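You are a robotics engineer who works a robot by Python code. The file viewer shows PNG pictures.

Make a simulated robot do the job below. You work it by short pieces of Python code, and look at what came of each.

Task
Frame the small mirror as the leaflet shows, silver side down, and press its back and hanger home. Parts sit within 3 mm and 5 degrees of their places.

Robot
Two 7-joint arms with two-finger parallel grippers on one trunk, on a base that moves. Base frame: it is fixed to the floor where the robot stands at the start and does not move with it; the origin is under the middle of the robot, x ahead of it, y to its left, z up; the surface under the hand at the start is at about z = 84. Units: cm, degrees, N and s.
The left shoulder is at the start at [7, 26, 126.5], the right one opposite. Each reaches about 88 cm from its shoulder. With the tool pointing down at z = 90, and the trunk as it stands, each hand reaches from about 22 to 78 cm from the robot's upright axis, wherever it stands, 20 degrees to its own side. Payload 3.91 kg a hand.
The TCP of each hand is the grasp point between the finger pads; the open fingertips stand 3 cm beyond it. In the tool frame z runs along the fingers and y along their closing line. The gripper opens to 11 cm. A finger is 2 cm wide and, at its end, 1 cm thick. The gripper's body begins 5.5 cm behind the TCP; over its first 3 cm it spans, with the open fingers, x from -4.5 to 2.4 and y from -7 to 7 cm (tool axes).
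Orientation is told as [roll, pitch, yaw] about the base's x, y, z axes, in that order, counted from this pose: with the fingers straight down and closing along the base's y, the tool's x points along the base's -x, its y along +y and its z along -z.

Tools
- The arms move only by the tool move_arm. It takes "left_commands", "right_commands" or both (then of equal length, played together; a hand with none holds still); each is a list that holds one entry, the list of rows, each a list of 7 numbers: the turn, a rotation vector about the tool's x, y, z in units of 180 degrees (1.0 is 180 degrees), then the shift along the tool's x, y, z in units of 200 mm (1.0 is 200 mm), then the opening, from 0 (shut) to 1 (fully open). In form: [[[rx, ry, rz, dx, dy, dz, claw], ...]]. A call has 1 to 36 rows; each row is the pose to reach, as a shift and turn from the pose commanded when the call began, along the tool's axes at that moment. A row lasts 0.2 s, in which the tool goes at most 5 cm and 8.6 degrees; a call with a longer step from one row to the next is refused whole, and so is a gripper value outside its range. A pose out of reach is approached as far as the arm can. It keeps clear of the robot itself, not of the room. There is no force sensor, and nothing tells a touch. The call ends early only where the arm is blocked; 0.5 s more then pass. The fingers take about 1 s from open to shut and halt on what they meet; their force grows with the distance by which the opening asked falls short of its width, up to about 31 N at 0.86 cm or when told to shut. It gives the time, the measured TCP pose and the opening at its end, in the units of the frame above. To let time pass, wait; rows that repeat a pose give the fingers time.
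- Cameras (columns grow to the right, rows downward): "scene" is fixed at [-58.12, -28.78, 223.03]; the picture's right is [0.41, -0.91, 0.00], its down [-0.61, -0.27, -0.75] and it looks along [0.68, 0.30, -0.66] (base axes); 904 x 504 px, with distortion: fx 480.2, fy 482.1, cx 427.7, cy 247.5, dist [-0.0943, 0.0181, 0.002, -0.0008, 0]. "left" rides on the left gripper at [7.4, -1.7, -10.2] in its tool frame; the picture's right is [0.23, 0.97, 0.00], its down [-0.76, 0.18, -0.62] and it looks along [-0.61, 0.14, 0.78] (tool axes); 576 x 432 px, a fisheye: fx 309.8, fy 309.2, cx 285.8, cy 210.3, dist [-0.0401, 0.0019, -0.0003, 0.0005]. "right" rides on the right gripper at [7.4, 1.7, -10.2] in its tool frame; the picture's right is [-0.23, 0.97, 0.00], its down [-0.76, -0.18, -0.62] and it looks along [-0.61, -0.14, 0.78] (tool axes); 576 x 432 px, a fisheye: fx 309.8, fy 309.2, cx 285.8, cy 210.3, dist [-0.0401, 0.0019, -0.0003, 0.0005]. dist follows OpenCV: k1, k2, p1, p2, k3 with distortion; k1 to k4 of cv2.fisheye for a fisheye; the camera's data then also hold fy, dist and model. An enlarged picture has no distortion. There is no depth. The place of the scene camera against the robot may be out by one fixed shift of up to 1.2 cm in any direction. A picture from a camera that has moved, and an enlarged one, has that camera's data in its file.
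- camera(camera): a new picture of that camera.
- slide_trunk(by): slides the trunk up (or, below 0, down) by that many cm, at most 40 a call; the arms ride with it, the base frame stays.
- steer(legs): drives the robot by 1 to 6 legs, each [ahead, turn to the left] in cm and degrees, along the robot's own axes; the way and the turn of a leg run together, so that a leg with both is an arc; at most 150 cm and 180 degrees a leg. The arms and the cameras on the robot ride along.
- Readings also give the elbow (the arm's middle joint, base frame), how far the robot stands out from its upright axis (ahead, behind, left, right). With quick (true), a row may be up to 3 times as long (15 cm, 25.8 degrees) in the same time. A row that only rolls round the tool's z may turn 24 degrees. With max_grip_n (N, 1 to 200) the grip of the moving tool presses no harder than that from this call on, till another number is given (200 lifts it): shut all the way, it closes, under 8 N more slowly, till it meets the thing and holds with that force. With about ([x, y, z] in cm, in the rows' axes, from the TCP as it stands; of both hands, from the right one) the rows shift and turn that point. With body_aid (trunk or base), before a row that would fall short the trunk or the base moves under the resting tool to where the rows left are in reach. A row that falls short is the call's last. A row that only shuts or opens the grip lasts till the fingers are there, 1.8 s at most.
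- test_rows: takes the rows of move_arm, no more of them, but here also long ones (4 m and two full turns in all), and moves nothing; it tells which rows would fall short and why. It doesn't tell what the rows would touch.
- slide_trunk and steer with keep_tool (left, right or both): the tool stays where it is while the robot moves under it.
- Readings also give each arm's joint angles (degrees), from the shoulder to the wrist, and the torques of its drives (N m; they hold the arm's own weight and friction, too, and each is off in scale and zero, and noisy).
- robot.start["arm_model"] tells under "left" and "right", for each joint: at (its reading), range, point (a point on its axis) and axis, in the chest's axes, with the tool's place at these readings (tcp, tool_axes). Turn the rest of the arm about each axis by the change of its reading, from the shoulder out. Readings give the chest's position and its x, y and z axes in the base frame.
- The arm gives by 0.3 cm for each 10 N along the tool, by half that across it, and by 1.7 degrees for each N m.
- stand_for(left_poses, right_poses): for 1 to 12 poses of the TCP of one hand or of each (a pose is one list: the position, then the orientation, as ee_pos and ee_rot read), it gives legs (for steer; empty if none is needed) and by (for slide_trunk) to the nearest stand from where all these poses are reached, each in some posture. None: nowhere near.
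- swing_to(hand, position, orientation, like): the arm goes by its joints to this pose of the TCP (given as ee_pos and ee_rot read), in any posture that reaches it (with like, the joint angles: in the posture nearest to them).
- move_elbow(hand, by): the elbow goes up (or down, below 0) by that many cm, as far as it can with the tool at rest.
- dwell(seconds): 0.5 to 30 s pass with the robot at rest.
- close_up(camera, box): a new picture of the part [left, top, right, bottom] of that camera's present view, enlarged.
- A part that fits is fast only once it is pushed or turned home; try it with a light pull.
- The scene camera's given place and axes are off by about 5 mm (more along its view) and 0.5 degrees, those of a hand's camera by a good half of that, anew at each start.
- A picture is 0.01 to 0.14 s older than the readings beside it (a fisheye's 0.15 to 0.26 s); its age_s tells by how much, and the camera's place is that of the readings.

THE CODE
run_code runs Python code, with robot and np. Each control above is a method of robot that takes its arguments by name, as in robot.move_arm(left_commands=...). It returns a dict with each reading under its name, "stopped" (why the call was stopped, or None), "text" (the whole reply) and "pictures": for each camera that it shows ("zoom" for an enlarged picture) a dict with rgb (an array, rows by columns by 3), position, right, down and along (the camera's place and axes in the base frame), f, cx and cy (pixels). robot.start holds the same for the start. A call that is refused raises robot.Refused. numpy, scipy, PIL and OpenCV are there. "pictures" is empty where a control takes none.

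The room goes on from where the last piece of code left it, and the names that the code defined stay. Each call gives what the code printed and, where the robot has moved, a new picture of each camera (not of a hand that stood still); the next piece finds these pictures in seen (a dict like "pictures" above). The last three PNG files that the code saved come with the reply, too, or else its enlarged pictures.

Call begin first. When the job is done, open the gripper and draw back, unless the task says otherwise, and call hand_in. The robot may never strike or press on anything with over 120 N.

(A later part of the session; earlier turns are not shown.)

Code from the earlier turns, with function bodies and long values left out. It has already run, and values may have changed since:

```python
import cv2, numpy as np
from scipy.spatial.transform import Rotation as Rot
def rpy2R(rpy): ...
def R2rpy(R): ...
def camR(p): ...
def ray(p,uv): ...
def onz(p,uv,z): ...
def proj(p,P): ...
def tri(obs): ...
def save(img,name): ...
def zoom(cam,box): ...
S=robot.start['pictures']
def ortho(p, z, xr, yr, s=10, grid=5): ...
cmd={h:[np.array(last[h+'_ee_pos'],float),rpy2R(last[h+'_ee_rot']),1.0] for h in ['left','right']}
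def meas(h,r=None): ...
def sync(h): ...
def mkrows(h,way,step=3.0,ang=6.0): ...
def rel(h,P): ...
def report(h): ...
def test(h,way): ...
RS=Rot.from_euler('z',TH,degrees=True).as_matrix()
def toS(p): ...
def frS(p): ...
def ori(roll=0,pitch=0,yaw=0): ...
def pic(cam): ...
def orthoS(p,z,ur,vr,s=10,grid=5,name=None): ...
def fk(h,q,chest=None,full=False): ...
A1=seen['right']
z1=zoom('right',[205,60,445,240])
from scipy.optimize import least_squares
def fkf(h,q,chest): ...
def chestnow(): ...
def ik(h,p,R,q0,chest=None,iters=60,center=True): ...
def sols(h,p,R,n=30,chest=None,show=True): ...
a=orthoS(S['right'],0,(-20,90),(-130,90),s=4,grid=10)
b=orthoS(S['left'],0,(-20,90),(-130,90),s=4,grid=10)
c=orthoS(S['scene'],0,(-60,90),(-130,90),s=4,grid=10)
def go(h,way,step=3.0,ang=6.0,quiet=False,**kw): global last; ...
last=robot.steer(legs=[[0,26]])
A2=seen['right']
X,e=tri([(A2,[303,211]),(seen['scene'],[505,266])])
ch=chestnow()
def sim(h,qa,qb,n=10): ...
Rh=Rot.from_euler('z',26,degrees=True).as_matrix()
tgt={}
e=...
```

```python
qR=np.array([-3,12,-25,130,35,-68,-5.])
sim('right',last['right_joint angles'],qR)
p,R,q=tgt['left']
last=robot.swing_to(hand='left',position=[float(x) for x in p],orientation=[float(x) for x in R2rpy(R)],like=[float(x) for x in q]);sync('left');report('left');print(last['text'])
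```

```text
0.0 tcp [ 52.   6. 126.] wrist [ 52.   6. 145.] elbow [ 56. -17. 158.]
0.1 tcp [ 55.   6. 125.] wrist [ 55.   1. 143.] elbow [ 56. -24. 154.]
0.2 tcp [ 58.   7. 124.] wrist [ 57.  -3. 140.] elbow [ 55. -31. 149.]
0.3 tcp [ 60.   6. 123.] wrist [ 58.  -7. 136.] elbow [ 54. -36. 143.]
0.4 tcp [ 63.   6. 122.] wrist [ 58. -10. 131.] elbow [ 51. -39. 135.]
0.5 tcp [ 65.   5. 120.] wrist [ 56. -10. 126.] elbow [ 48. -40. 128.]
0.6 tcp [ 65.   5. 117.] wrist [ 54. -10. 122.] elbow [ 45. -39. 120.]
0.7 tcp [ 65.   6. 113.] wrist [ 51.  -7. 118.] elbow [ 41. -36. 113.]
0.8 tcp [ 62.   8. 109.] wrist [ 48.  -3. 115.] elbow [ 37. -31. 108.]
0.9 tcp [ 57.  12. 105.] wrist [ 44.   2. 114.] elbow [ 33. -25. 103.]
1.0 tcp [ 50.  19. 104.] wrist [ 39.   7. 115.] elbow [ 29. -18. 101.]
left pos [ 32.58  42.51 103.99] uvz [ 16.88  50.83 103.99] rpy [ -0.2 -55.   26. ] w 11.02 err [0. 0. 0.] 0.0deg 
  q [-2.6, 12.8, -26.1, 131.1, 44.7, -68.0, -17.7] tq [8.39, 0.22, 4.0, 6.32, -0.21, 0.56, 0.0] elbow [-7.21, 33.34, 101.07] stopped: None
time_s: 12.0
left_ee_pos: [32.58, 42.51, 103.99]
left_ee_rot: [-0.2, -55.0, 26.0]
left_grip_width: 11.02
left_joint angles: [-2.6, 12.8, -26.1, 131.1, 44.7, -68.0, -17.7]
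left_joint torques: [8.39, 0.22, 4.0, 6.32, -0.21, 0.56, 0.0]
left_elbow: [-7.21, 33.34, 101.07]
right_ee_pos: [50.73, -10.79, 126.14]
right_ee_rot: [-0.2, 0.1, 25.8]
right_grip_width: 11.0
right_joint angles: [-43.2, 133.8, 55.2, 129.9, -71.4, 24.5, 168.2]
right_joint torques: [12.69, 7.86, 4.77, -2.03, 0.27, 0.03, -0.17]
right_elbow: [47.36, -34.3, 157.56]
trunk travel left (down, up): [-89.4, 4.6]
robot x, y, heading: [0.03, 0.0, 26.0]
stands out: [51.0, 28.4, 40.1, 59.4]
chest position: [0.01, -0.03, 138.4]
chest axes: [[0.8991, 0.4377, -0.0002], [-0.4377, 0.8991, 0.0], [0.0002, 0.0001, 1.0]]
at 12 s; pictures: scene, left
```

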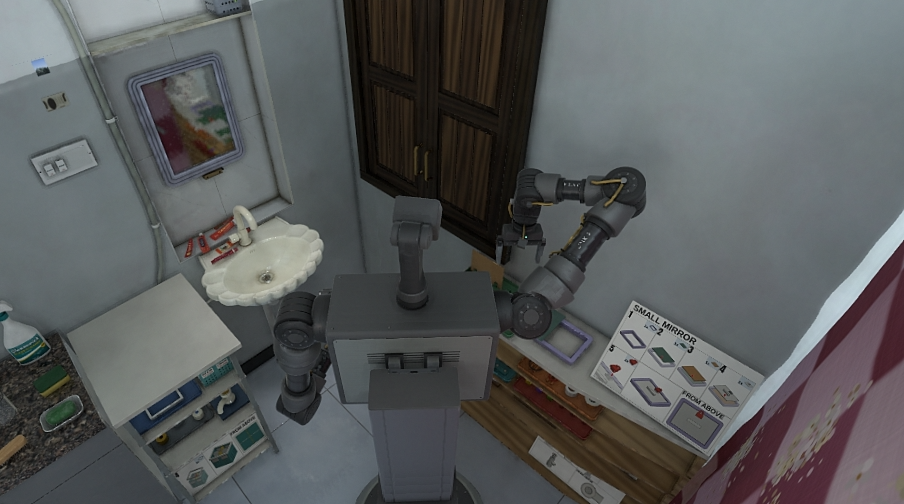

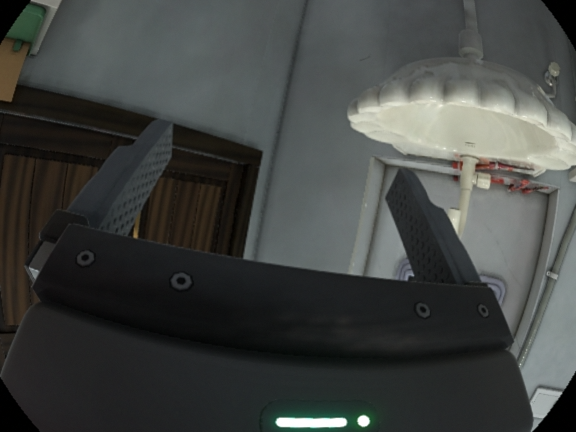

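```python
def swingq(h,q):
    global last
    p,R,_,_=fkf(h,q,chestnow())
    last=robot.swing_to(hand=h,position=[float(x) for x in p],orientation=[float(x) for x in R2rpy(R)],like=[float(x) for x in q]);sync(h);report(h)
qa=np.array(last['right_joint angles'])
qR=np.array([-3,12,-25,130,35,-68,-5.])
for t in [.35,.7,1]:
    swingq('right',qa*(1-t)+qR*t)
    if last['stopped']:break
```

```text
right pos [ 60.17 -14.29 122.23] uvz [ 61.53   6.19 122.23] rpy [ 16.2 -52.2  36.6] w 11.0 err [0. 0. 0.] 0.0deg 
  q [-32.6, 90.8, 30.6, 130.1, -34.5, -8.2, 107.4] tq [8.44, 13.43, 6.49, -0.17, 2.42, -0.09, -0.12] elbow [37.37, -52.89, 138.92] stopped: None
right pos [ 62.8  -15.68 113.41] uvz [ 64.47   5.73 113.41] rpy [ -0.2 -75.9  25. ] w 11.0 err [0. 0. 0.] 0.0deg 
  q [-14.6, 55.0, -8.2, 130.2, 12.1, -40.2, 47.5] tq [5.71, 12.9, 5.23, 3.45, 1.79, 0.76, -0.1] elbow [29.05, -49.2, 116.48] stopped: None
right pos [ 53.09   1.35 103.41] uvz [ 49.73  18.65 103.41] rpy [  9.1 -54.5  17.9] w 11.0 err [0. 0. 0.] 0.0deg 
  q [-3.2, 11.8, -25.4, 129.8, 35.9, -67.3, -5.9] tq [7.3, 3.08, 1.28, 4.74, 0.06, 0.78, -0.16] elbow [21.28, -25.86, 101.19] stopped: None
at 18 s; pictures: scene, right
```

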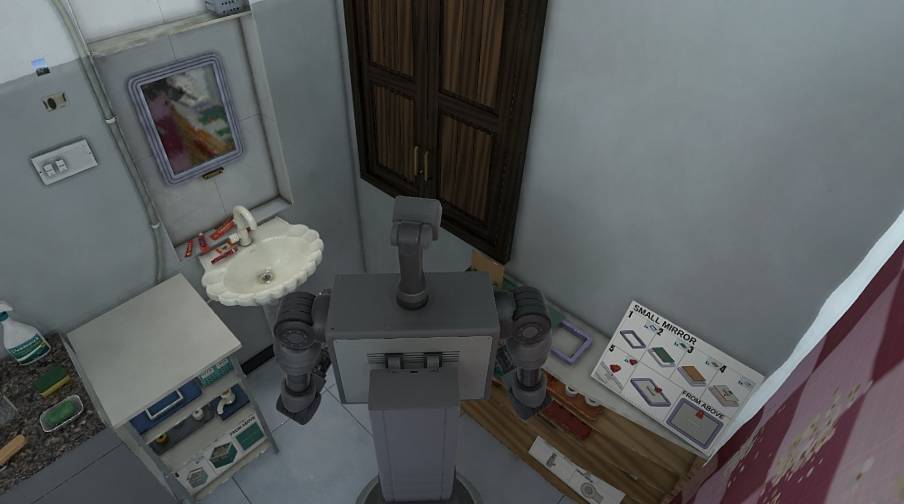

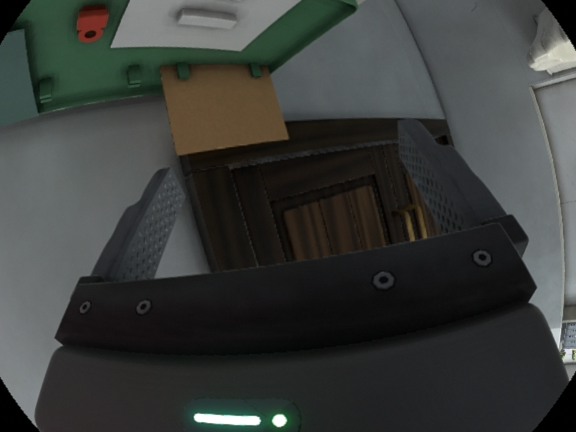

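```python
A3=seen['right']
keys=[([66,-8,88],[0,0,0]),([66,-8,100],[0,0,0]),([60,24,88],[0,0,0]),([60,24,88],[0,0,90]),([66,-8,88],[0,0,90]),([66,-8,88],[0,0,-90]),([70,30,98],[0,0,90]),([70,30,98],[0,0,-90]),([60,14,88],[0,0,0])]
def oriH(pitch,side): # fingers ahead, pitched down by pitch; closing line vertical; camera to the left (side=1) or the right (-1)
    a=np.radians(pitch);z=np.array([np.cos(a),0,-np.sin(a)]);x=np.array([0,side,0.]);return RS@np.c_[x,np.cross(z,x),z]
KP=[(frS(p),ori(*o)) for p,o in keys]+[(frS([58,-8,88]),oriH(12,1)),(frS([58,-8,88]),oriH(12,-1))]
for cu,cv in [(6,0),(10,0),(14,0),(6,8),(10,8),(14,8),(10,16)]:
    ch=(frS([cu,cv,142]),RS)
    for h in ['left','right']:
        o=[]
        for p,R in KP:
            b=-99
            for q0 in ([25,0,-20,80,10,-80,0],[25,0,-20,80,10,-80,90],[25,0,-20,80,10,-80,-90]):
                q,e,m,_=ik(h,p,R,q0,ch,iters=30)
                if e<.3:b=max(b,m)
            o.append(int(b))
        print(cu,cv,h,o)
```

```text
6 0 left [-99, -99, 20, 22, -99, -99, 19, 19, 18, 1, -99]
6 0 right [16, 9, -99, -99, 17, 10, -99, -99, -99, 21, 23]
10 0 left [-99, -99, 17, 17, -99, -99, 8, 9, 18, 1, -99]
10 0 right [16, 4, -99, -99, 19, 20, -99, -99, -99, 22, 24]
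14 0 left [3, 1, 15, 15, -99, 3, 4, 4, 15, 2, -99]
14 0 right [15, 0, -99, -99, 16, 16, -99, -99, -99, 23, 25]
6 8 left [-99, -99, 19, 19, -99, -99, 15, 19, 14, -99, -99]
6 8 right [22, 6, -99, -99, 25, 25, -99, -99, 4, 28, 31]
10 8 left [-99, -99, 18, 18, -99, -99, 8, 9, 14, -99, -99]
10 8 right [20, 2, -99, -99, 23, 21, -99, -99, 6, 30, 32]
14 8 left [-99, -99, 15, 15, -99, -99, 4, 4, 16, -99, -99]
14 8 right [19, -99, -99, -99, 19, 19, -99, -99, 7, 31, 34]
10 16 left [-99, -99, 15, 15, -99, -99, 10, 10, 9, -99, -99]
10 16 right [24, 1, 4, 4, 24, 24, -99, -99, 12, 34, 38]
at 18 s; pictures: none, as the robot has not moved
```

```python
last=robot.slide_trunk(by=3)
last=robot.steer(legs=[[11,0],[0,-45]]);sync('left');sync('right')
print(last['text']);report('left');report('right');print(toS(last['chest position']))
```

```text
time_s: 22.5
left_ee_pos: [63.41, 11.86, 106.91]
left_ee_rot: [0.0, -54.9, -19.3]
left_grip_width: 11.02
left_joint angles: [-2.3, 13.5, -26.8, 131.1, 45.3, -68.0, -17.4]
left_joint torques: [8.51, 0.6, 3.69, 6.43, -0.41, 0.45, 0.06]
left_elbow: [28.91, 33.7, 103.89]
right_ee_pos: [48.39, -31.61, 106.46]
right_ee_rot: [9.1, -54.5, -27.3]
right_grip_width: 11.0
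right_joint angles: [-2.9, 12.5, -26.1, 129.8, 36.7, -67.3, -5.6]
right_joint torques: [6.64, 2.82, 1.42, 4.66, 0.14, 0.93, -0.22]
right_elbow: [6.89, -28.7, 103.94]
trunk travel left (down, up): [-92.3, 1.7]
robot x, y, heading: [10.2, 5.13, -19.5]
stands out: [51.4, 28.4, 40.6, 39.7]
chest position: [10.22, 4.97, 141.4]
chest axes: [[0.944, -0.3299, -0.0001], [0.3299, 0.944, -0.0008], [0.0004, 0.0007, 1.0]]
left pos [ 63.41  11.86 106.91] uvz [ 56.04  31.96 106.91] rpy [  0.  -54.9 -19.3] w 11.02 err [0. 0. 0.] 0.0deg 
  q [-2.3, 13.5, -26.8, 131.1, 45.3, -68.0, -17.4] tq [8.51, 0.6, 3.69, 6.43, -0.41, 0.45, 0.06] elbow [28.91, 33.7, 103.89] stopped: None
right pos [ 48.39 -31.61 106.46] uvz [ 56.07 -14.04 106.46] rpy [  9.1 -54.5 -27.3] w 11.0 err [0. 0. 0.] 0.0deg 
  q [-2.9, 12.5, -26.1, 129.8, 36.7, -67.3, -5.6] tq [6.64, 2.82, 1.42, 4.66, 0.14, 0.93, -0.22] elbow [6.89, -28.7, 103.94] stopped: None
[  8.03   8.04 141.4 ]
at 22 s; pictures: scene, right, left
```

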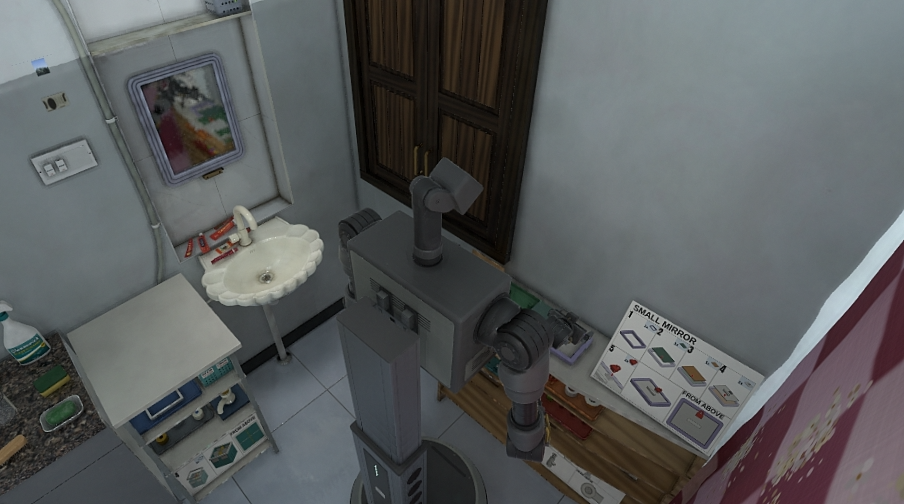

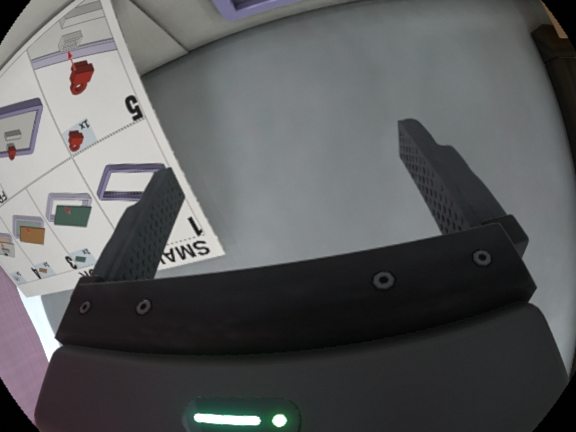

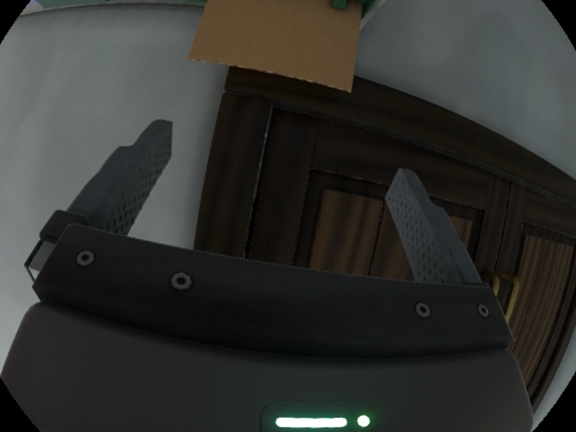

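```python
B3=seen['left'];A4=seen['right']
z=zoom('right',[20,0,150,130]);save(z['rgb'][::-1,::-1],'lf5.png')
z=zoom('right',[70,120,200,250]);save(z['rgb'][::-1,::-1],'lf1.png')
z=zoom('scene',[625,365,745,455]);save(z['rgb'],'lfa.png')
```

```text
at 22 s; pictures: lf5.png, lf1.png, lfa.png
```

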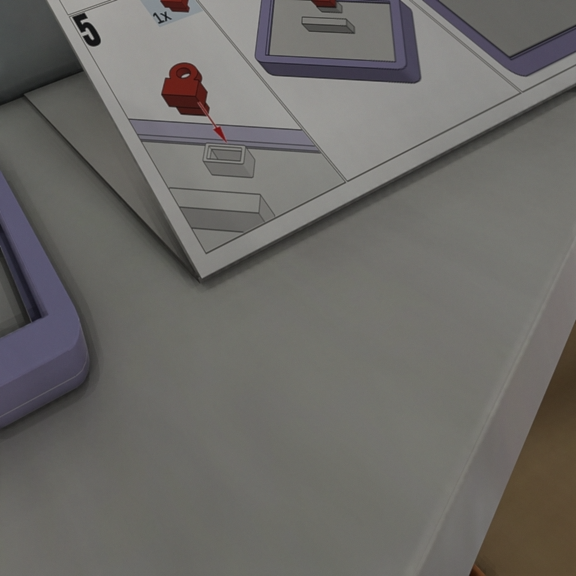

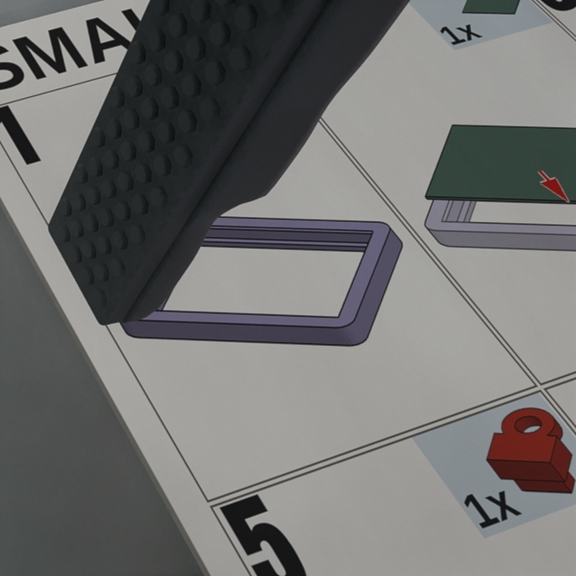

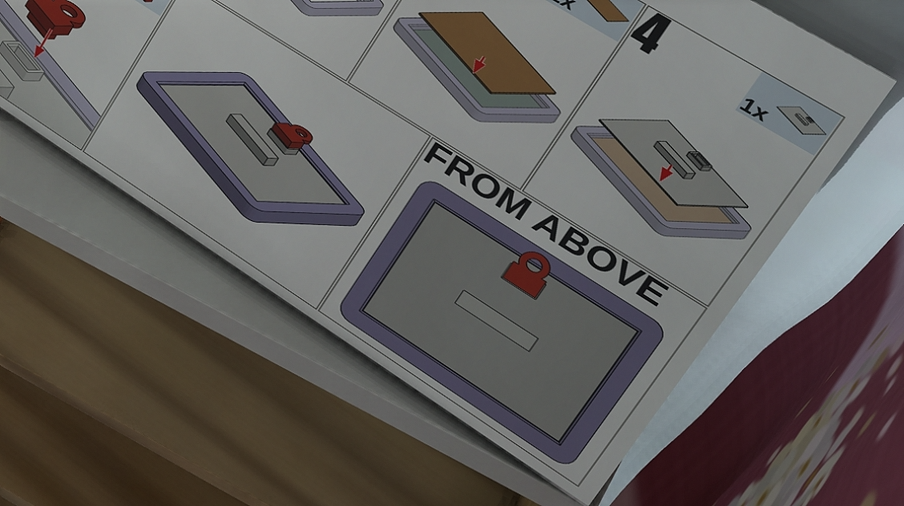

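```python
wr=[(frS([60,-6,98]),ori(0,-8,0))]
wl=[(frS([58,26,100]),ori(0,-10,0))]
test('right',wr);test('left',wl)
go('right',wr);go('left',wl)
```

```text
right hand would fall short: row 3 (row 3: the arm would meet the robot's body; short by 4.0 cm and 15.0 degrees; another posture of the arm reaches the last pose; with body_aid the robot looks for a place from which the rows are in reach)
left hand would fall short: row 1, 2, 3 (row 1: the arm can't take that pose from this posture; short by 2.0 cm and 9.0 degrees; another posture of the arm reaches the last pose; with body_aid the robot looks for a place from which the rows are in reach)
STOP ["right hand out of reach, approached as far as the arm can: row 6 (row 6: the arm would meet the robot's body; short by 1.0 cm and 4.0 degrees)"]
right pos [ 52.75 -27.44 100.98] uvz [ 58.82  -8.67 100.98] rpy [  1.9 -23.5 -20.7] w 11.0 err [-1.98 -2.14  2.98] 15.6deg 
  q [24.1, 16.0, -51.3, 109.1, 63.3, -102.7, -8.8] tq [12.16, 2.52, 2.78, 4.02, 0.33, 0.45, -0.23] elbow [21.35, -35.41, 108.48] stopped: None
STOP ['left hand out of reach, approached as far as the arm can: row 2 (row 2: joint 5 at its end (1 is at the shoulder); short by 0.9 cm and 5.0 degrees)']
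left pos [ 63.3   10.79 105.94] uvz [ 56.28  30.91 105.94] rpy [  0.3 -48.3 -19.3] w 11.02 err [-0.01  5.2   5.94] 38.3deg 
  q [4.6, -5.3, -19.1, 128.7, 82.1, -72.9, -71.1] tq [10.42, -3.71, 1.83, 5.01, -0.95, 0.02, 0.07] elbow [29.25, 21.01, 104.21] stopped: None
at 26 s; pictures: scene, right, left
```

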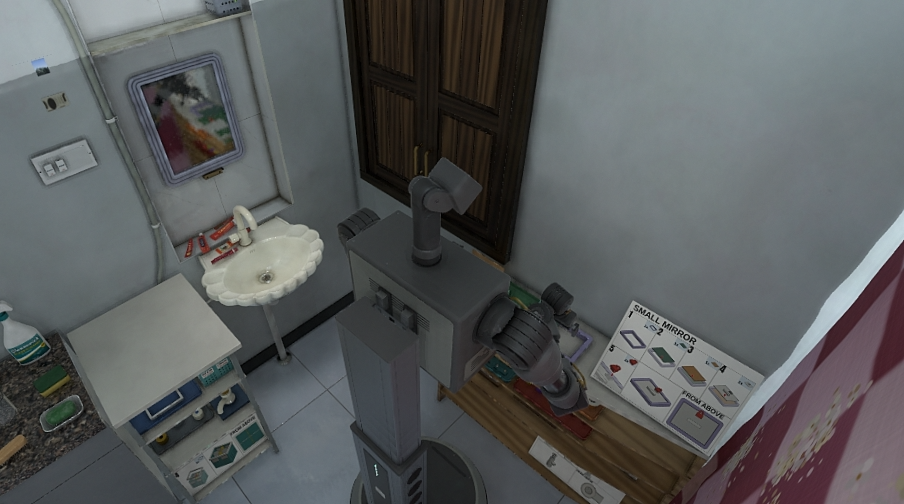

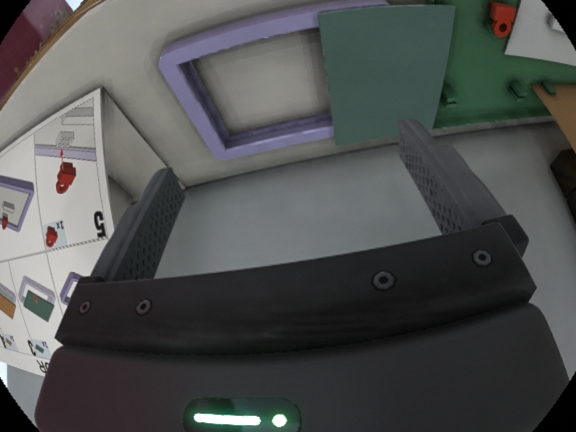

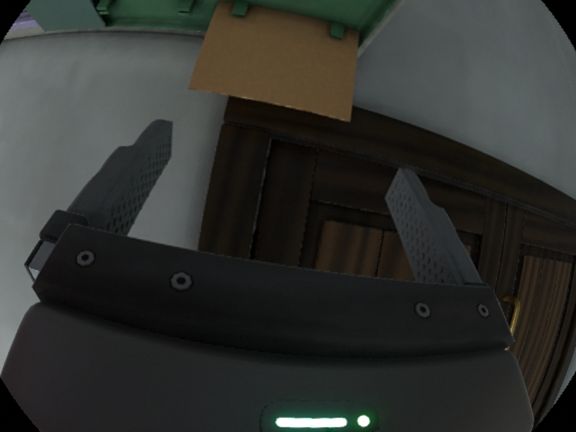

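```python
A5=seen['right'];B5=seen['left']
def T(nm,o):
    X,e=tri(o);print(nm,toS(X),e);return toS(X)
T('card top right',[(A3,[177,155]),(B3,[191,58]),(B5,[190,87]),(A2,[303,211])])
T('card top left',[(A3,[288,139]),(B3,[351,92]),(B5,[350,121]),(A2,[372,246])])
T('card bottom right',[(A3,[161,67]),(B5,[219,1]),(A2,[303,176]),(A5,[533,85])])
T('cab wall corner',[(B3,[230,66]),(B5,[229,96]),(A2,[304,222])])
T('cab front corner',[(B3,[224,92]),(B5,[223,123]),(A2,[293,234])])
T('mirror near right',[(A5,[318,12]),(z1,[284,213]),(A2,[205,56])])
T('mirror far right',[(A5,[335,145]),(z1,[268,456]),(A2,[167,126])])
T('mirror near left',[(A5,[455,5]),(z1,[516,206]),(A2,[264,87])])
T('mirror far left',[(z1,[444,453]),(A2,[221,157]),(A3,[38,116])])
Z5a=zoom('right',[150,0,340,170]);Z5b=zoom('right',[300,0,490,170]);Z5c=zoom('left',[170,0,390,170])
```

```text
card top right [71.46 22.11 95.23] [0.12, 0.22, 0.29, 0.1]
card top left [71.62 38.26 95.35] [0.07, 0.21, 0.2, 0.01]
card bottom right [70.46 22.13 84.69] [0.38, 0.38, 0.5, 0.4]
cab wall corner [75.28 25.3  93.59] [0.56, 0.3, 0.8]
cab front corner [77.6  24.81 95.84] [0.87, 0.64, 1.49]
mirror near right [58.69 -4.46 86.07] [0.29, 0.12, 0.22]
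mirror far right [73.35 -5.15 87.31] [0.3, 0.43, 0.2]
mirror near left [58.66  6.65 87.12] [0.27, 0.27, 0.09]
mirror far left [74.97  6.49 86.07] [0.48, 0.21, 0.29]
at 26 s; pictures: 035_zoom.png, 036_zoom.png, 037_zoom.png
```

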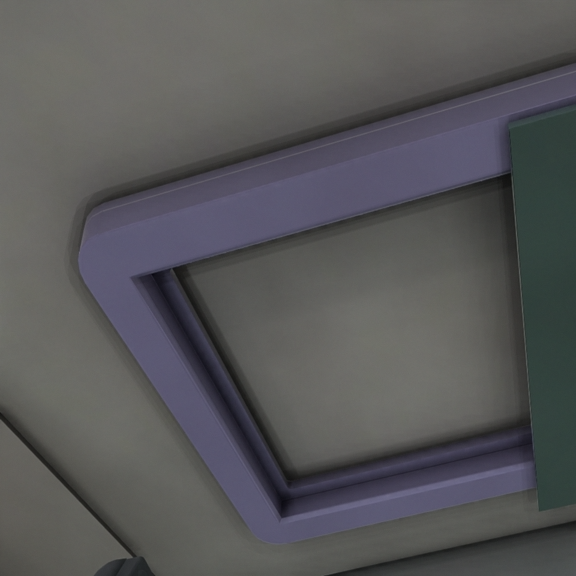

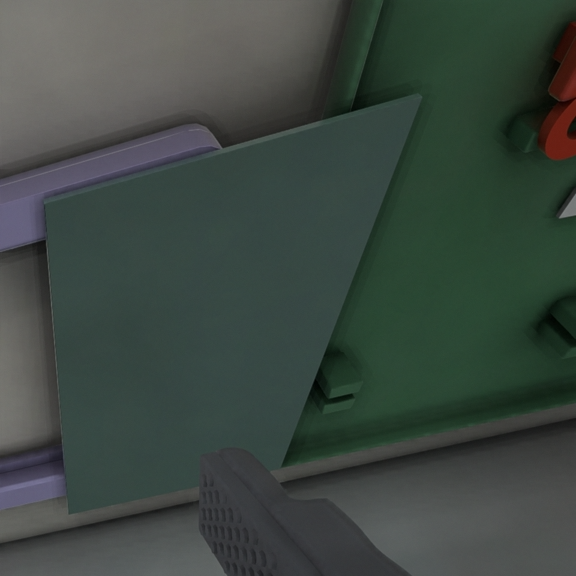

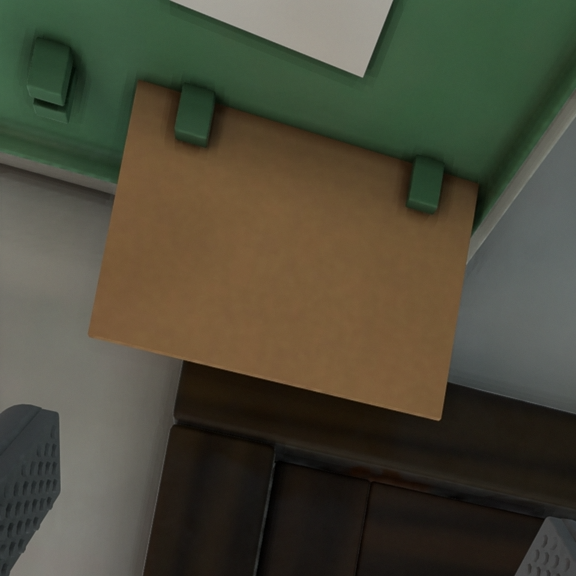

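```python
def ok(h,way,step=3.0,ang=6.0,verbose=True):
    P=mkrows(h,way,step,ang)
    if len(P)>36: P=mkrows(h,way,step*2.5,ang*2.5)
    r=robot.test_rows(**{h+'_commands':[rel(h,P[:36])]})
    good='short' not in r['text']
    if verbose and not good: print(len(P),r['text'])
    return good
def mv(h,way,**kw):
    if ok(h,way,kw.get('step',3.),kw.get('ang',6.)): return go(h,way,**kw)
    print('NOT MOVED');return False
def O(yaw=0,pitch=0,roll=0):
    # tool down, turned by yaw about its own axis, then leaned (pitch>0: fingers point ahead; roll>0: fingers point left)
    return RS@Rot.from_euler('x',roll,degrees=True).as_matrix()@Rot.from_euler('y',-pitch,degrees=True).as_matrix()@rpy2R([0,0,yaw])
for P,o in [([63,-4,93],(0,0)),([63,-4,95],(0,5)),([62,-4,97],(0,10)),([64,-8,99],(90,0)),([64,-8,99],(-90,0)),([64,-4,99],(-60,0)),([64,-4,99],(60,0))]:
    print(P,o,ok('right',[(frS(P),O(*o))]))
for P,o in [([62,26,93],(0,0)),([62,26,99],(0,15)),([60,30,102],(-80,10)),([60,26,102],(80,10))]:
    print('L',P,o,ok('left',[(frS(P),O(*o))]))
```

```text
[63, -4, 93] (0, 0) True
[63, -4, 95] (0, 5) True
[62, -4, 97] (0, 10) True
16 right hand would fall short: row 4, 5, 6, 7, 8, 9, 10, 11, 12, 13, 14, 15, 16 (row 4: the arm would meet the robot's body; short by 0.3 cm and 5.0 degrees; another posture of the arm reaches the last pose; with body_aid the robot looks for a place from which the rows are in reach)
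[64, -8, 99] (90, 0) False
[64, -8, 99] (-90, 0) True
[64, -4, 99] (-60, 0) True
11 right hand would fall short: row 3, 4, 5, 6, 7, 8, 9, 10, 11 (row 3: the arm would meet the robot's body; short by 0.3 cm and 3.0 degrees; another posture of the arm reaches the last pose; with body_aid the robot looks for a place from which the rows are in reach)
[64, -4, 99] (60, 0) False
9 left hand would fall short: row 1, 2, 3, 4, 5, 6, 7, 8, 9 (row 1: the arm would meet the robot's body; short by 1.4 cm and 5.0 degrees; another posture of the arm reaches the last pose; with body_aid the robot looks for a place from which the rows are in reach)
L [62, 26, 93] (0, 0) False
6 left hand would fall short: row 1, 2, 3, 4, 5, 6 (row 1: the arm would meet the robot's body; short by 1.6 cm and 5.0 degrees; another posture of the arm reaches the last pose; with body_aid the robot looks for a place from which the rows are in reach)
L [62, 26, 99] (0, 15) False
15 left hand would fall short: row 1, 2, 3, 4, 5, 6, 7, 8, 9, 10, 11, 12, 13, 14, 15 (row 1: the arm would meet the robot's body; short by 0.3 cm and 4.0 degrees; another posture of the arm reaches the last pose; with body_aid the robot looks for a place from which the rows are in reach)
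L [60, 30, 102] (-80, 10) False
15 left hand would fall short: row 1, 2, 3, 4, 5, 6, 7, 8, 9, 10, 11, 12, 13, 14, 15 (row 1: the arm would meet the robot's body; short by 0.4 cm and 5.0 degrees; another posture of the arm reaches the last pose; with body_aid the robot looks for a place from which the rows are in reach)
L [60, 26, 102] (80, 10) False
at 26 s; pictures: scene
```

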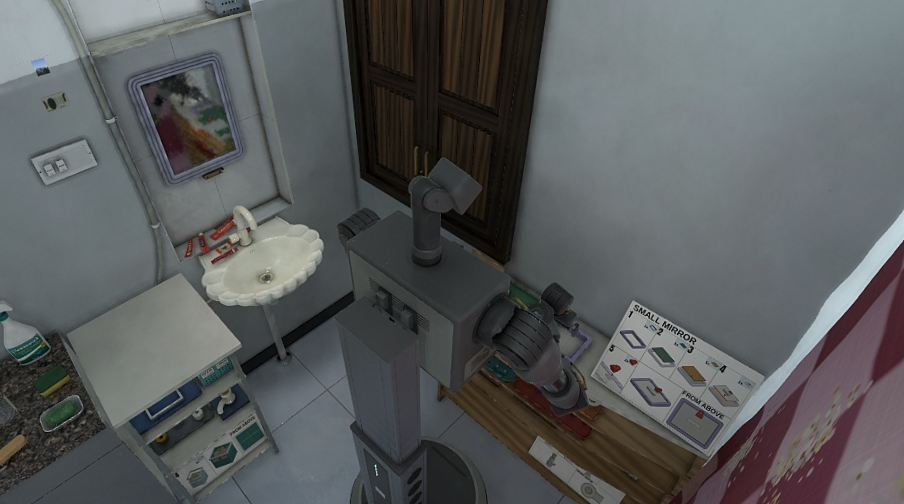

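```python
mv('right',[(frS([63,-4,94]),O(0,3))])
V1=pic('right')
V1a=zoom('right',[110,0,330,220]);V1b=zoom('right',[270,0,500,220])
```

```text
right pos [ 58.02 -24.51  93.94] uvz [62.85 -4.18 93.94] rpy [  0.   -3.  -18.7] w 11.0 err [-0.2  -0.12 -0.06] 0.4deg 
  q [25.0, -4.6, -24.9, 79.0, 25.9, -102.1, -1.1] tq [14.34, -1.1, 0.37, 4.95, 0.38, 0.13, -0.15] elbow [27.05, -24.15, 108.24] stopped: None
at 28 s; pictures: scene, right, 053_zoom.png, 054_zoom.png
```

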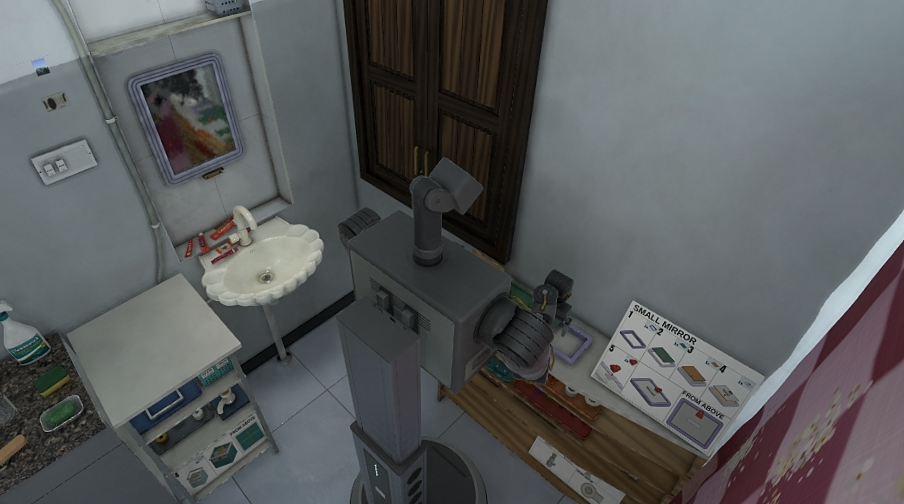

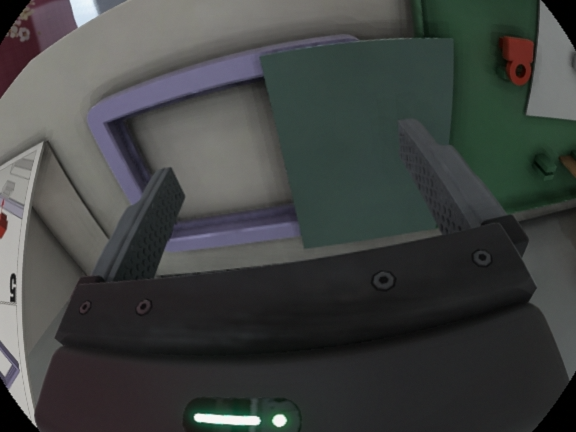

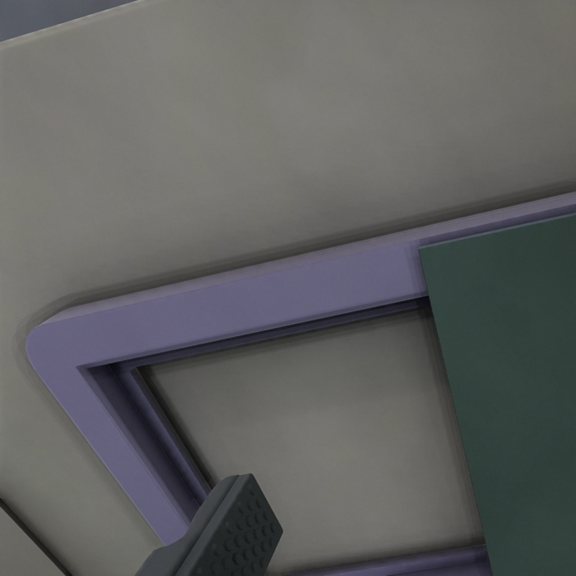

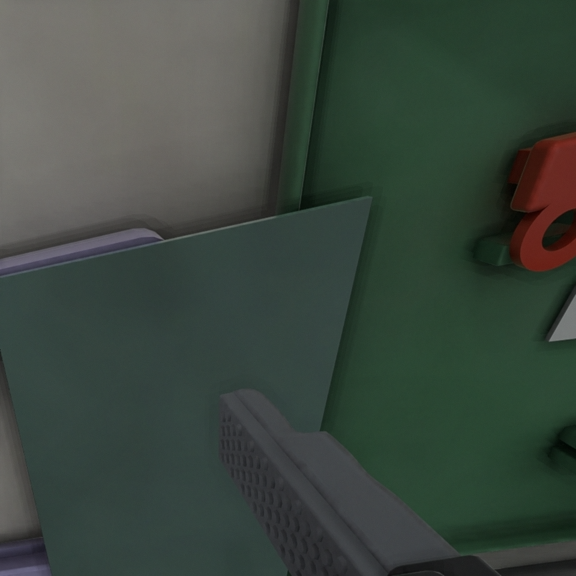

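```python
def zat(cam,P,half=48,base=None):
    base=base or pic(cam)
    uv=proj(base,frS(P))[0];H,W=base['rgb'].shape[:2]
    if not(0<=uv[0]<W and 0<=uv[1]<H): return None
    l=int(np.clip(uv[0]-half,0,W-2*half));t=int(np.clip(uv[1]-half,0,H-2*half))
    r=robot.close_up(camera=cam,box=[l,t,l+2*half,t+2*half]);z=r['pictures']['zoom'];z['cam']=cam
    if cam!='scene': z['tool']=meas(cam,r) if cam+'_ee_pos' in r else meas(cam)
    return z
def crop(z,P,w=150,gain=1.6,label='',sc=1):
    uv=proj(z,frS(P))[0];H,W=z['rgb'].shape[:2]
    l=int(np.clip(round(uv[0]/10)*10-w,0,W-2*w));t=int(np.clip(round(uv[1]/10)*10-w,0,H-2*w))
    im=np.clip(z['rgb'][t:t+2*w,l:l+2*w].astype(float)*gain,0,255).astype(np.uint8).copy()
    if sc!=1: im=cv2.resize(im,None,fx=sc,fy=sc,interpolation=cv2.INTER_CUBIC)
    cv2.putText(im,label,(3,14),0,.5,(255,255,0),1)
    return im,(l,t)
def mosaic(ims,nc):
    h,w=ims[0].shape[:2];nr=-(-len(ims)//nc);M=np.zeros((nr*h,nc*w,3),np.uint8)
    for i,im in enumerate(ims): M[i//nc*h:i//nc*h+h,i%nc*w:i%nc*w+w]=im
    return M
PT={'mNR':[58.7,-4.45,86.2],'mNL':[59.0,7.0,86.2],'mFL':[75.0,6.6,86.2],'mFR':[74.6,-4.9,86.2],'fNR':[59.9,-16.2,85.8],'fFR':[71.6,-16.4,85.8]}
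VIEWS=[]
def take(cam='right'):
    b=pic(cam);v={k:zat(cam,P,48,b) for k,P in PT.items()};VIEWS.append(v);return v
take()
for P,o in [([63,-2,98],(-45,5)),([65,-2,99],(-90,5)),([63,-5,101],(-140,25))]:
    if mv('right',[(frS(P),O(*o))]): take()
OFF={}
def showviews(idx,name):
    ims=[]
    for i in idx:
        for k in PT:
            z=VIEWS[i][k]
            if z is None: ims.append(np.zeros((240,240,3),np.uint8));continue
            im,o=crop(z,PT[k],120,label='%d %s'%(i,k));OFF[i,k]=o;ims.append(im)
    save(mosaic(ims,6),name)
showviews(range(len(VIEWS)),'mos.png')
```

```text
right pos [ 58.73 -22.46  97.78] uvz [62.85 -2.01 97.78] rpy [  3.4  -3.4 -64.1] w 11.0 err [-0.15  0.04 -0.22] 0.2deg 
  q [29.6, -2.2, -37.2, 82.2, 44.8, -108.7, 36.8] tq [15.43, -0.98, 1.71, 4.44, 0.39, -0.04, -0.18] elbow [28.5, -25.66, 109.76] stopped: None
right pos [ 60.67 -23.12  98.9 ] uvz [64.9  -1.99 98.9 ] rpy [   4.9    0.1 -109.1] w 11.0 err [-0.1   0.04 -0.1 ] 0.1deg 
  q [35.3, -3.2, -40.9, 74.6, 60.4, -109.9, 68.9] tq [16.79, -1.55, 1.61, 4.0, 0.13, -0.03, -0.12] elbow [31.53, -25.77, 111.93] stopped: None
right pos [ 57.7  -25.38 100.74] uvz [ 62.83  -5.1  100.74] rpy [  16.5   18.6 -156.2] w 11.0 err [-0.2  -0.04 -0.26] 0.4deg 
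  q [29.6, 8.6, -53.2, 97.3, 69.7, -99.8, 123.5] tq [13.74, -0.14, 2.94, 3.66, 0.17, 0.46, -0.21] elbow [25.97, -31.96, 109.36] stopped: None
at 35 s; pictures: scene, right, mos.png
```

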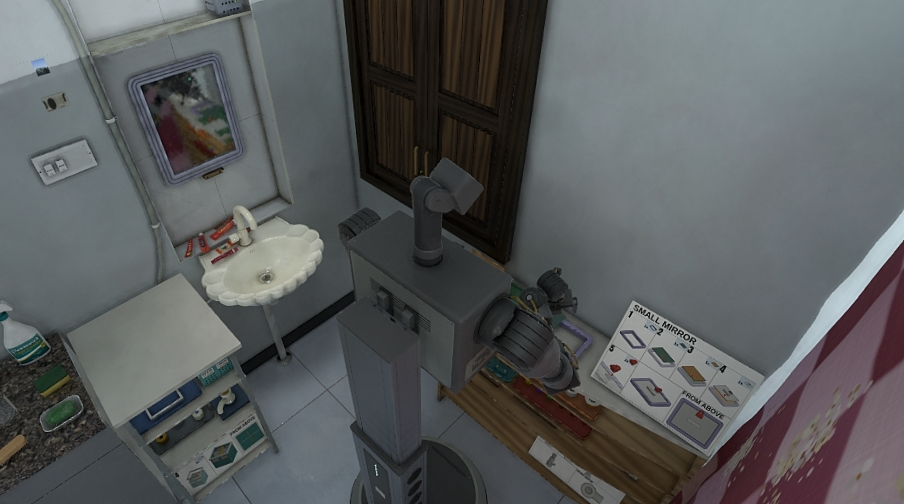

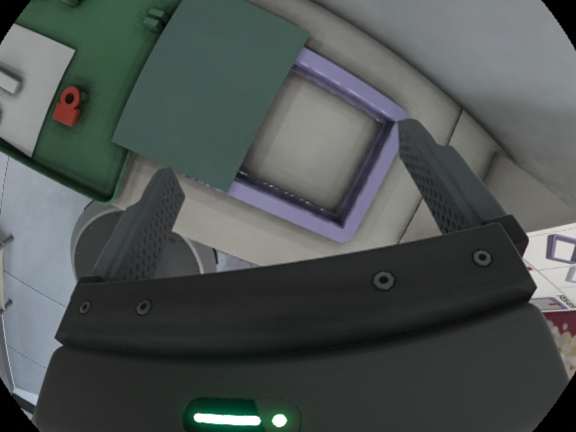

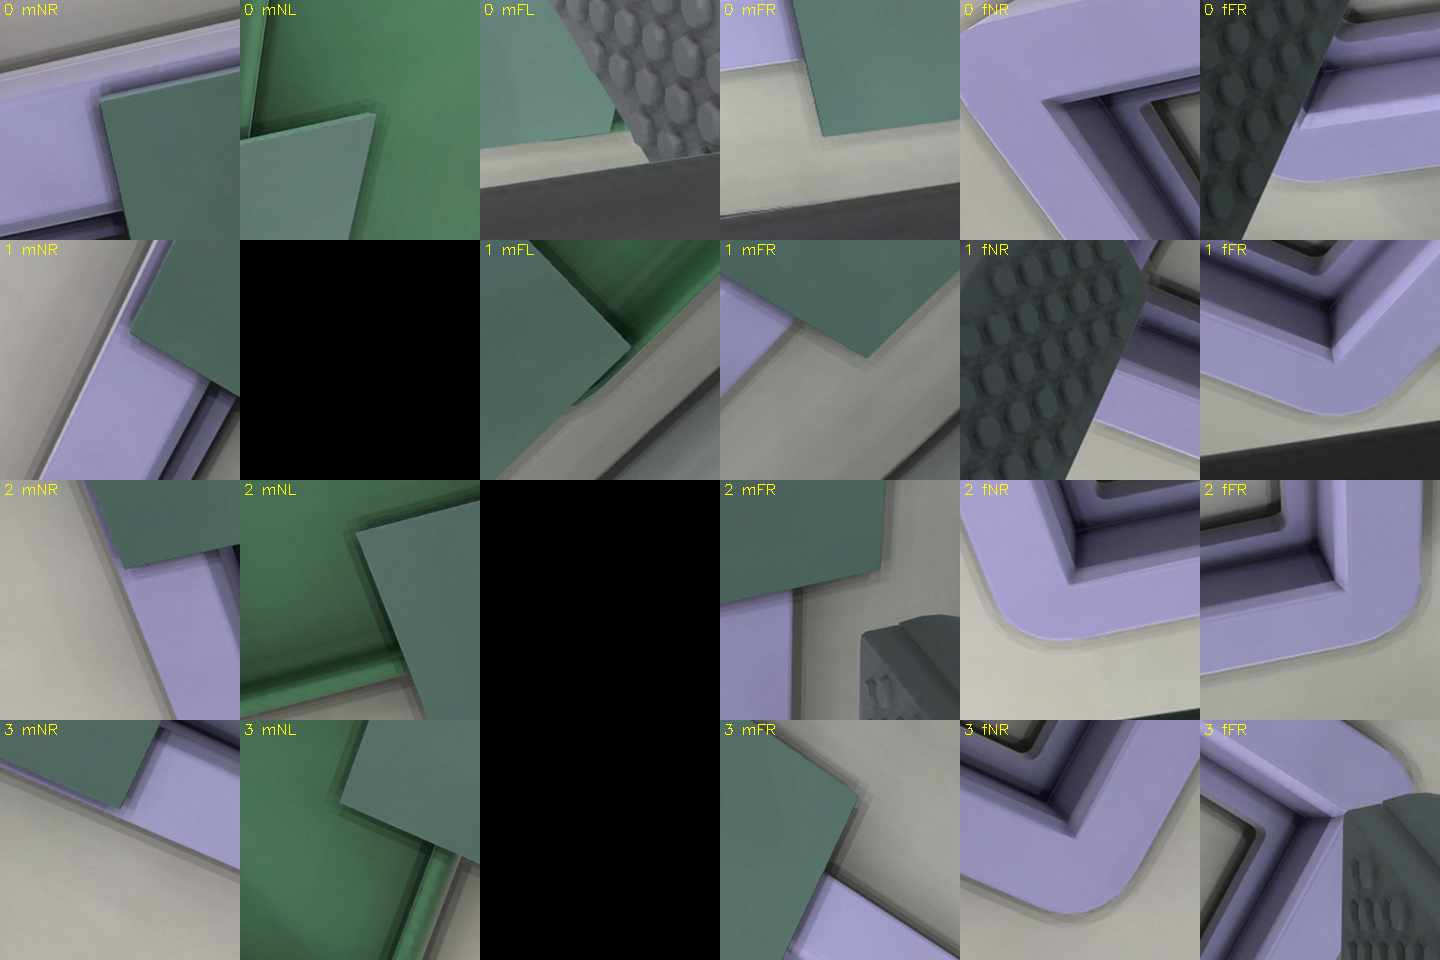

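```python
picks={0:{'mNR':(101,102),'mNL':(375,115),'mFL':(610,133),'mFR':(823,136),'fNR':(1041,100),'fFR':(1299,129)},
1:{'mNR':(130,333),'mFL':(631,346),'mFR':(867,357),'fFR':(1334,362)},
2:{'mNR':(124,569),'mNL':(356,533),'mFR':(880,570),'fNR':(1071,585),'fFR':(1348,591)},
3:{'mNR':(120,808),'mNL':(340,802),'mFR':(858,796),'fNR':(1075,838)}}
OBS=[]
for i,d in picks.items():
    for k,(x,y) in d.items():
        OBS.append((i,k,VIEWS[i][k],np.array([x%240+OFF[i,k][0],y%240+OFF[i,k][1]],float)))
def corr(p,d):
    q=dict(p);C=camR(p);q['position']=np.array(p['position'])+d[:3]@C
    C2=Rot.from_rotvec(np.radians(d[3:6])).as_matrix().T@C
    q['right'],q['down'],q['along']=C2;return q
def BA(OBS,PT0,sp=0.03,sr=0.08):
    ks=sorted({o[1] for o in OBS});vs=sorted({o[0] for o in OBS});cams=sorted({o[2]['cam'] for o in OBS})
    def un(x):
        D={c:x[6*j:6*j+6] for j,c in enumerate(cams)};n=6*len(cams)
        Pp={k:x[n+3*j:n+3*j+3] for j,k in enumerate(ks)};n+=3*len(ks)
        Vv={v:x[n+6*j:n+6*j+6] for j,v in enumerate(vs)};return D,Pp,Vv
    def res(x):
        D,Pp,Vv=un(x);r=[]
        for i,k,z,uv in OBS: r+=list((proj(corr(z,D[z['cam']]+Vv[i]),frS(Pp[k]))[0]-uv)/2.0)
        for c in cams: r+=list(D[c]/[.25,.25,.3,.3,.3,.3])
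        for v in vs: r+=list(Vv[v]/[sp,sp,sp,sr,sr,sr])
        return np.array(r)
    x0=np.r_[np.zeros(6*len(cams)),np.ravel([PT0[k] for k in ks]),np.zeros(6*len(vs))]
    s=least_squares(res,x0,loss='soft_l1',f_scale=2);D,Pp,Vv=un(s.x)
    sd=np.sqrt(np.diag(np.linalg.inv(s.jac.T@s.jac)));Ds,Ps,_=un(sd)
    for c in cams: print(c,np.round(D[c],3),'+-',Ds[c])
    for k in ks: print(k,Pp[k],'+-',Ps[k])
    for v in vs: print('view',v,np.round(Vv[v],2))
    r=res(s.x)[:2*len(OBS)].reshape(-1,2)*2
    print('rms px',np.sqrt((r**2).mean()),[(o[0],o[1],np.round(e).tolist()) for o,e in zip(OBS,r) if np.abs(e).max()>3])
    return D,Pp
CAL,PP=BA(OBS,PT)
for a,b in [('mNR','mNL'),('mFR','mFL'),('mNR','mFR'),('mNL','mFL'),('fNR','fFR')]: print(a,b,np.linalg.norm(PP[a]-PP[b]))
print(VIEWS[0]['mNR']['f'],VIEWS[0]['mNR']['position'].tolist(),VIEWS[0]['mNR']['right'].tolist())
```

```text
right [ 0.22 -0.03  0.94 -0.15 -0.28 -0.01] +- [0.08 0.14 0.27 0.18 0.2  0.27]
fFR [ 72.02 -16.58  85.5 ] +- [0.12 0.15 0.26]
fNR [ 59.91 -16.18  85.48] +- [0.1  0.14 0.27]
mFL [75.52  6.53 85.91] +- [0.18 0.13 0.28]
mFR [75.13 -5.1  85.81] +- [0.12 0.07 0.24]
mNL [59.54  7.14 85.75] +- [0.1  0.13 0.24]
mNR [59.11 -4.49 85.74] +- [0.08 0.05 0.25]
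view 0 [ 0.02 -0.02  0.01  0.05  0.05  0.04]
view 1 [-0.02  0.02  0.01 -0.04 -0.07  0.02]
view 2 [ 0.    0.01  0.   -0.07 -0.01  0.02]
view 3 [-0.   -0.01 -0.02  0.06  0.01 -0.1 ]
rms px 0.943673072537913 []
mNR mNL 11.637800913271256
mFR mFL 11.637171197028298
mNR mFR 16.040289702204035
mNL mFL 15.992638298642037
fNR fFR 12.121361490904393
1307.6 [51.1, -20.33, 103.75] [0.5279, 0.8492, 0.0118]
at 35 s; pictures: none, as the robot has not moved
```

```python
def grip(h,g,n=1,**kw):
    global last
    last=robot.move_arm(**{h+'_commands':[[[0,0,0,0,0,0,float(g)]]*n]},**kw);cmd[h][2]=g
    return last[h+'_grip_width']
def toolpt(h,x):
    p,R=meas(h);return toS(p+R@np.array(x,float))
FZ={};ims=[]
for g in [1,.5,.12]:
    w=grip('right',g,2);b=pic('right')
    for s in [-1,1]:
        P=toolpt('right',[0,s*w/2,2.2]);z=zat('right',P,48,b);z['w']=w;FZ['right',g,s]=z
        im,o=crop(z,P,200,gain=2.2,label='%g %d'%(g,s));OFF['right',g,s]=o
        for c in [[1,s*w/2,3],[-1,s*w/2,3]]:
            uv=proj(corr(z,CAL['right']),frS(toolpt('right',c)))[0]-o;cv2.circle(im,tuple(int(a) for a in uv),3,(255,0,0),1)
            uv=proj(z,frS(toolpt('right',c)))[0]-o;cv2.circle(im,tuple(int(a) for a in uv),3,(0,0,255),1)
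        ims.append(im)
    print(w)
save(mosaic([ims[i] for i in [0,2,4,1,3,5]],3),'mos.png')
```

```text
11.0
5.46
1.34
at 38 s; pictures: scene, right, mos.png
```

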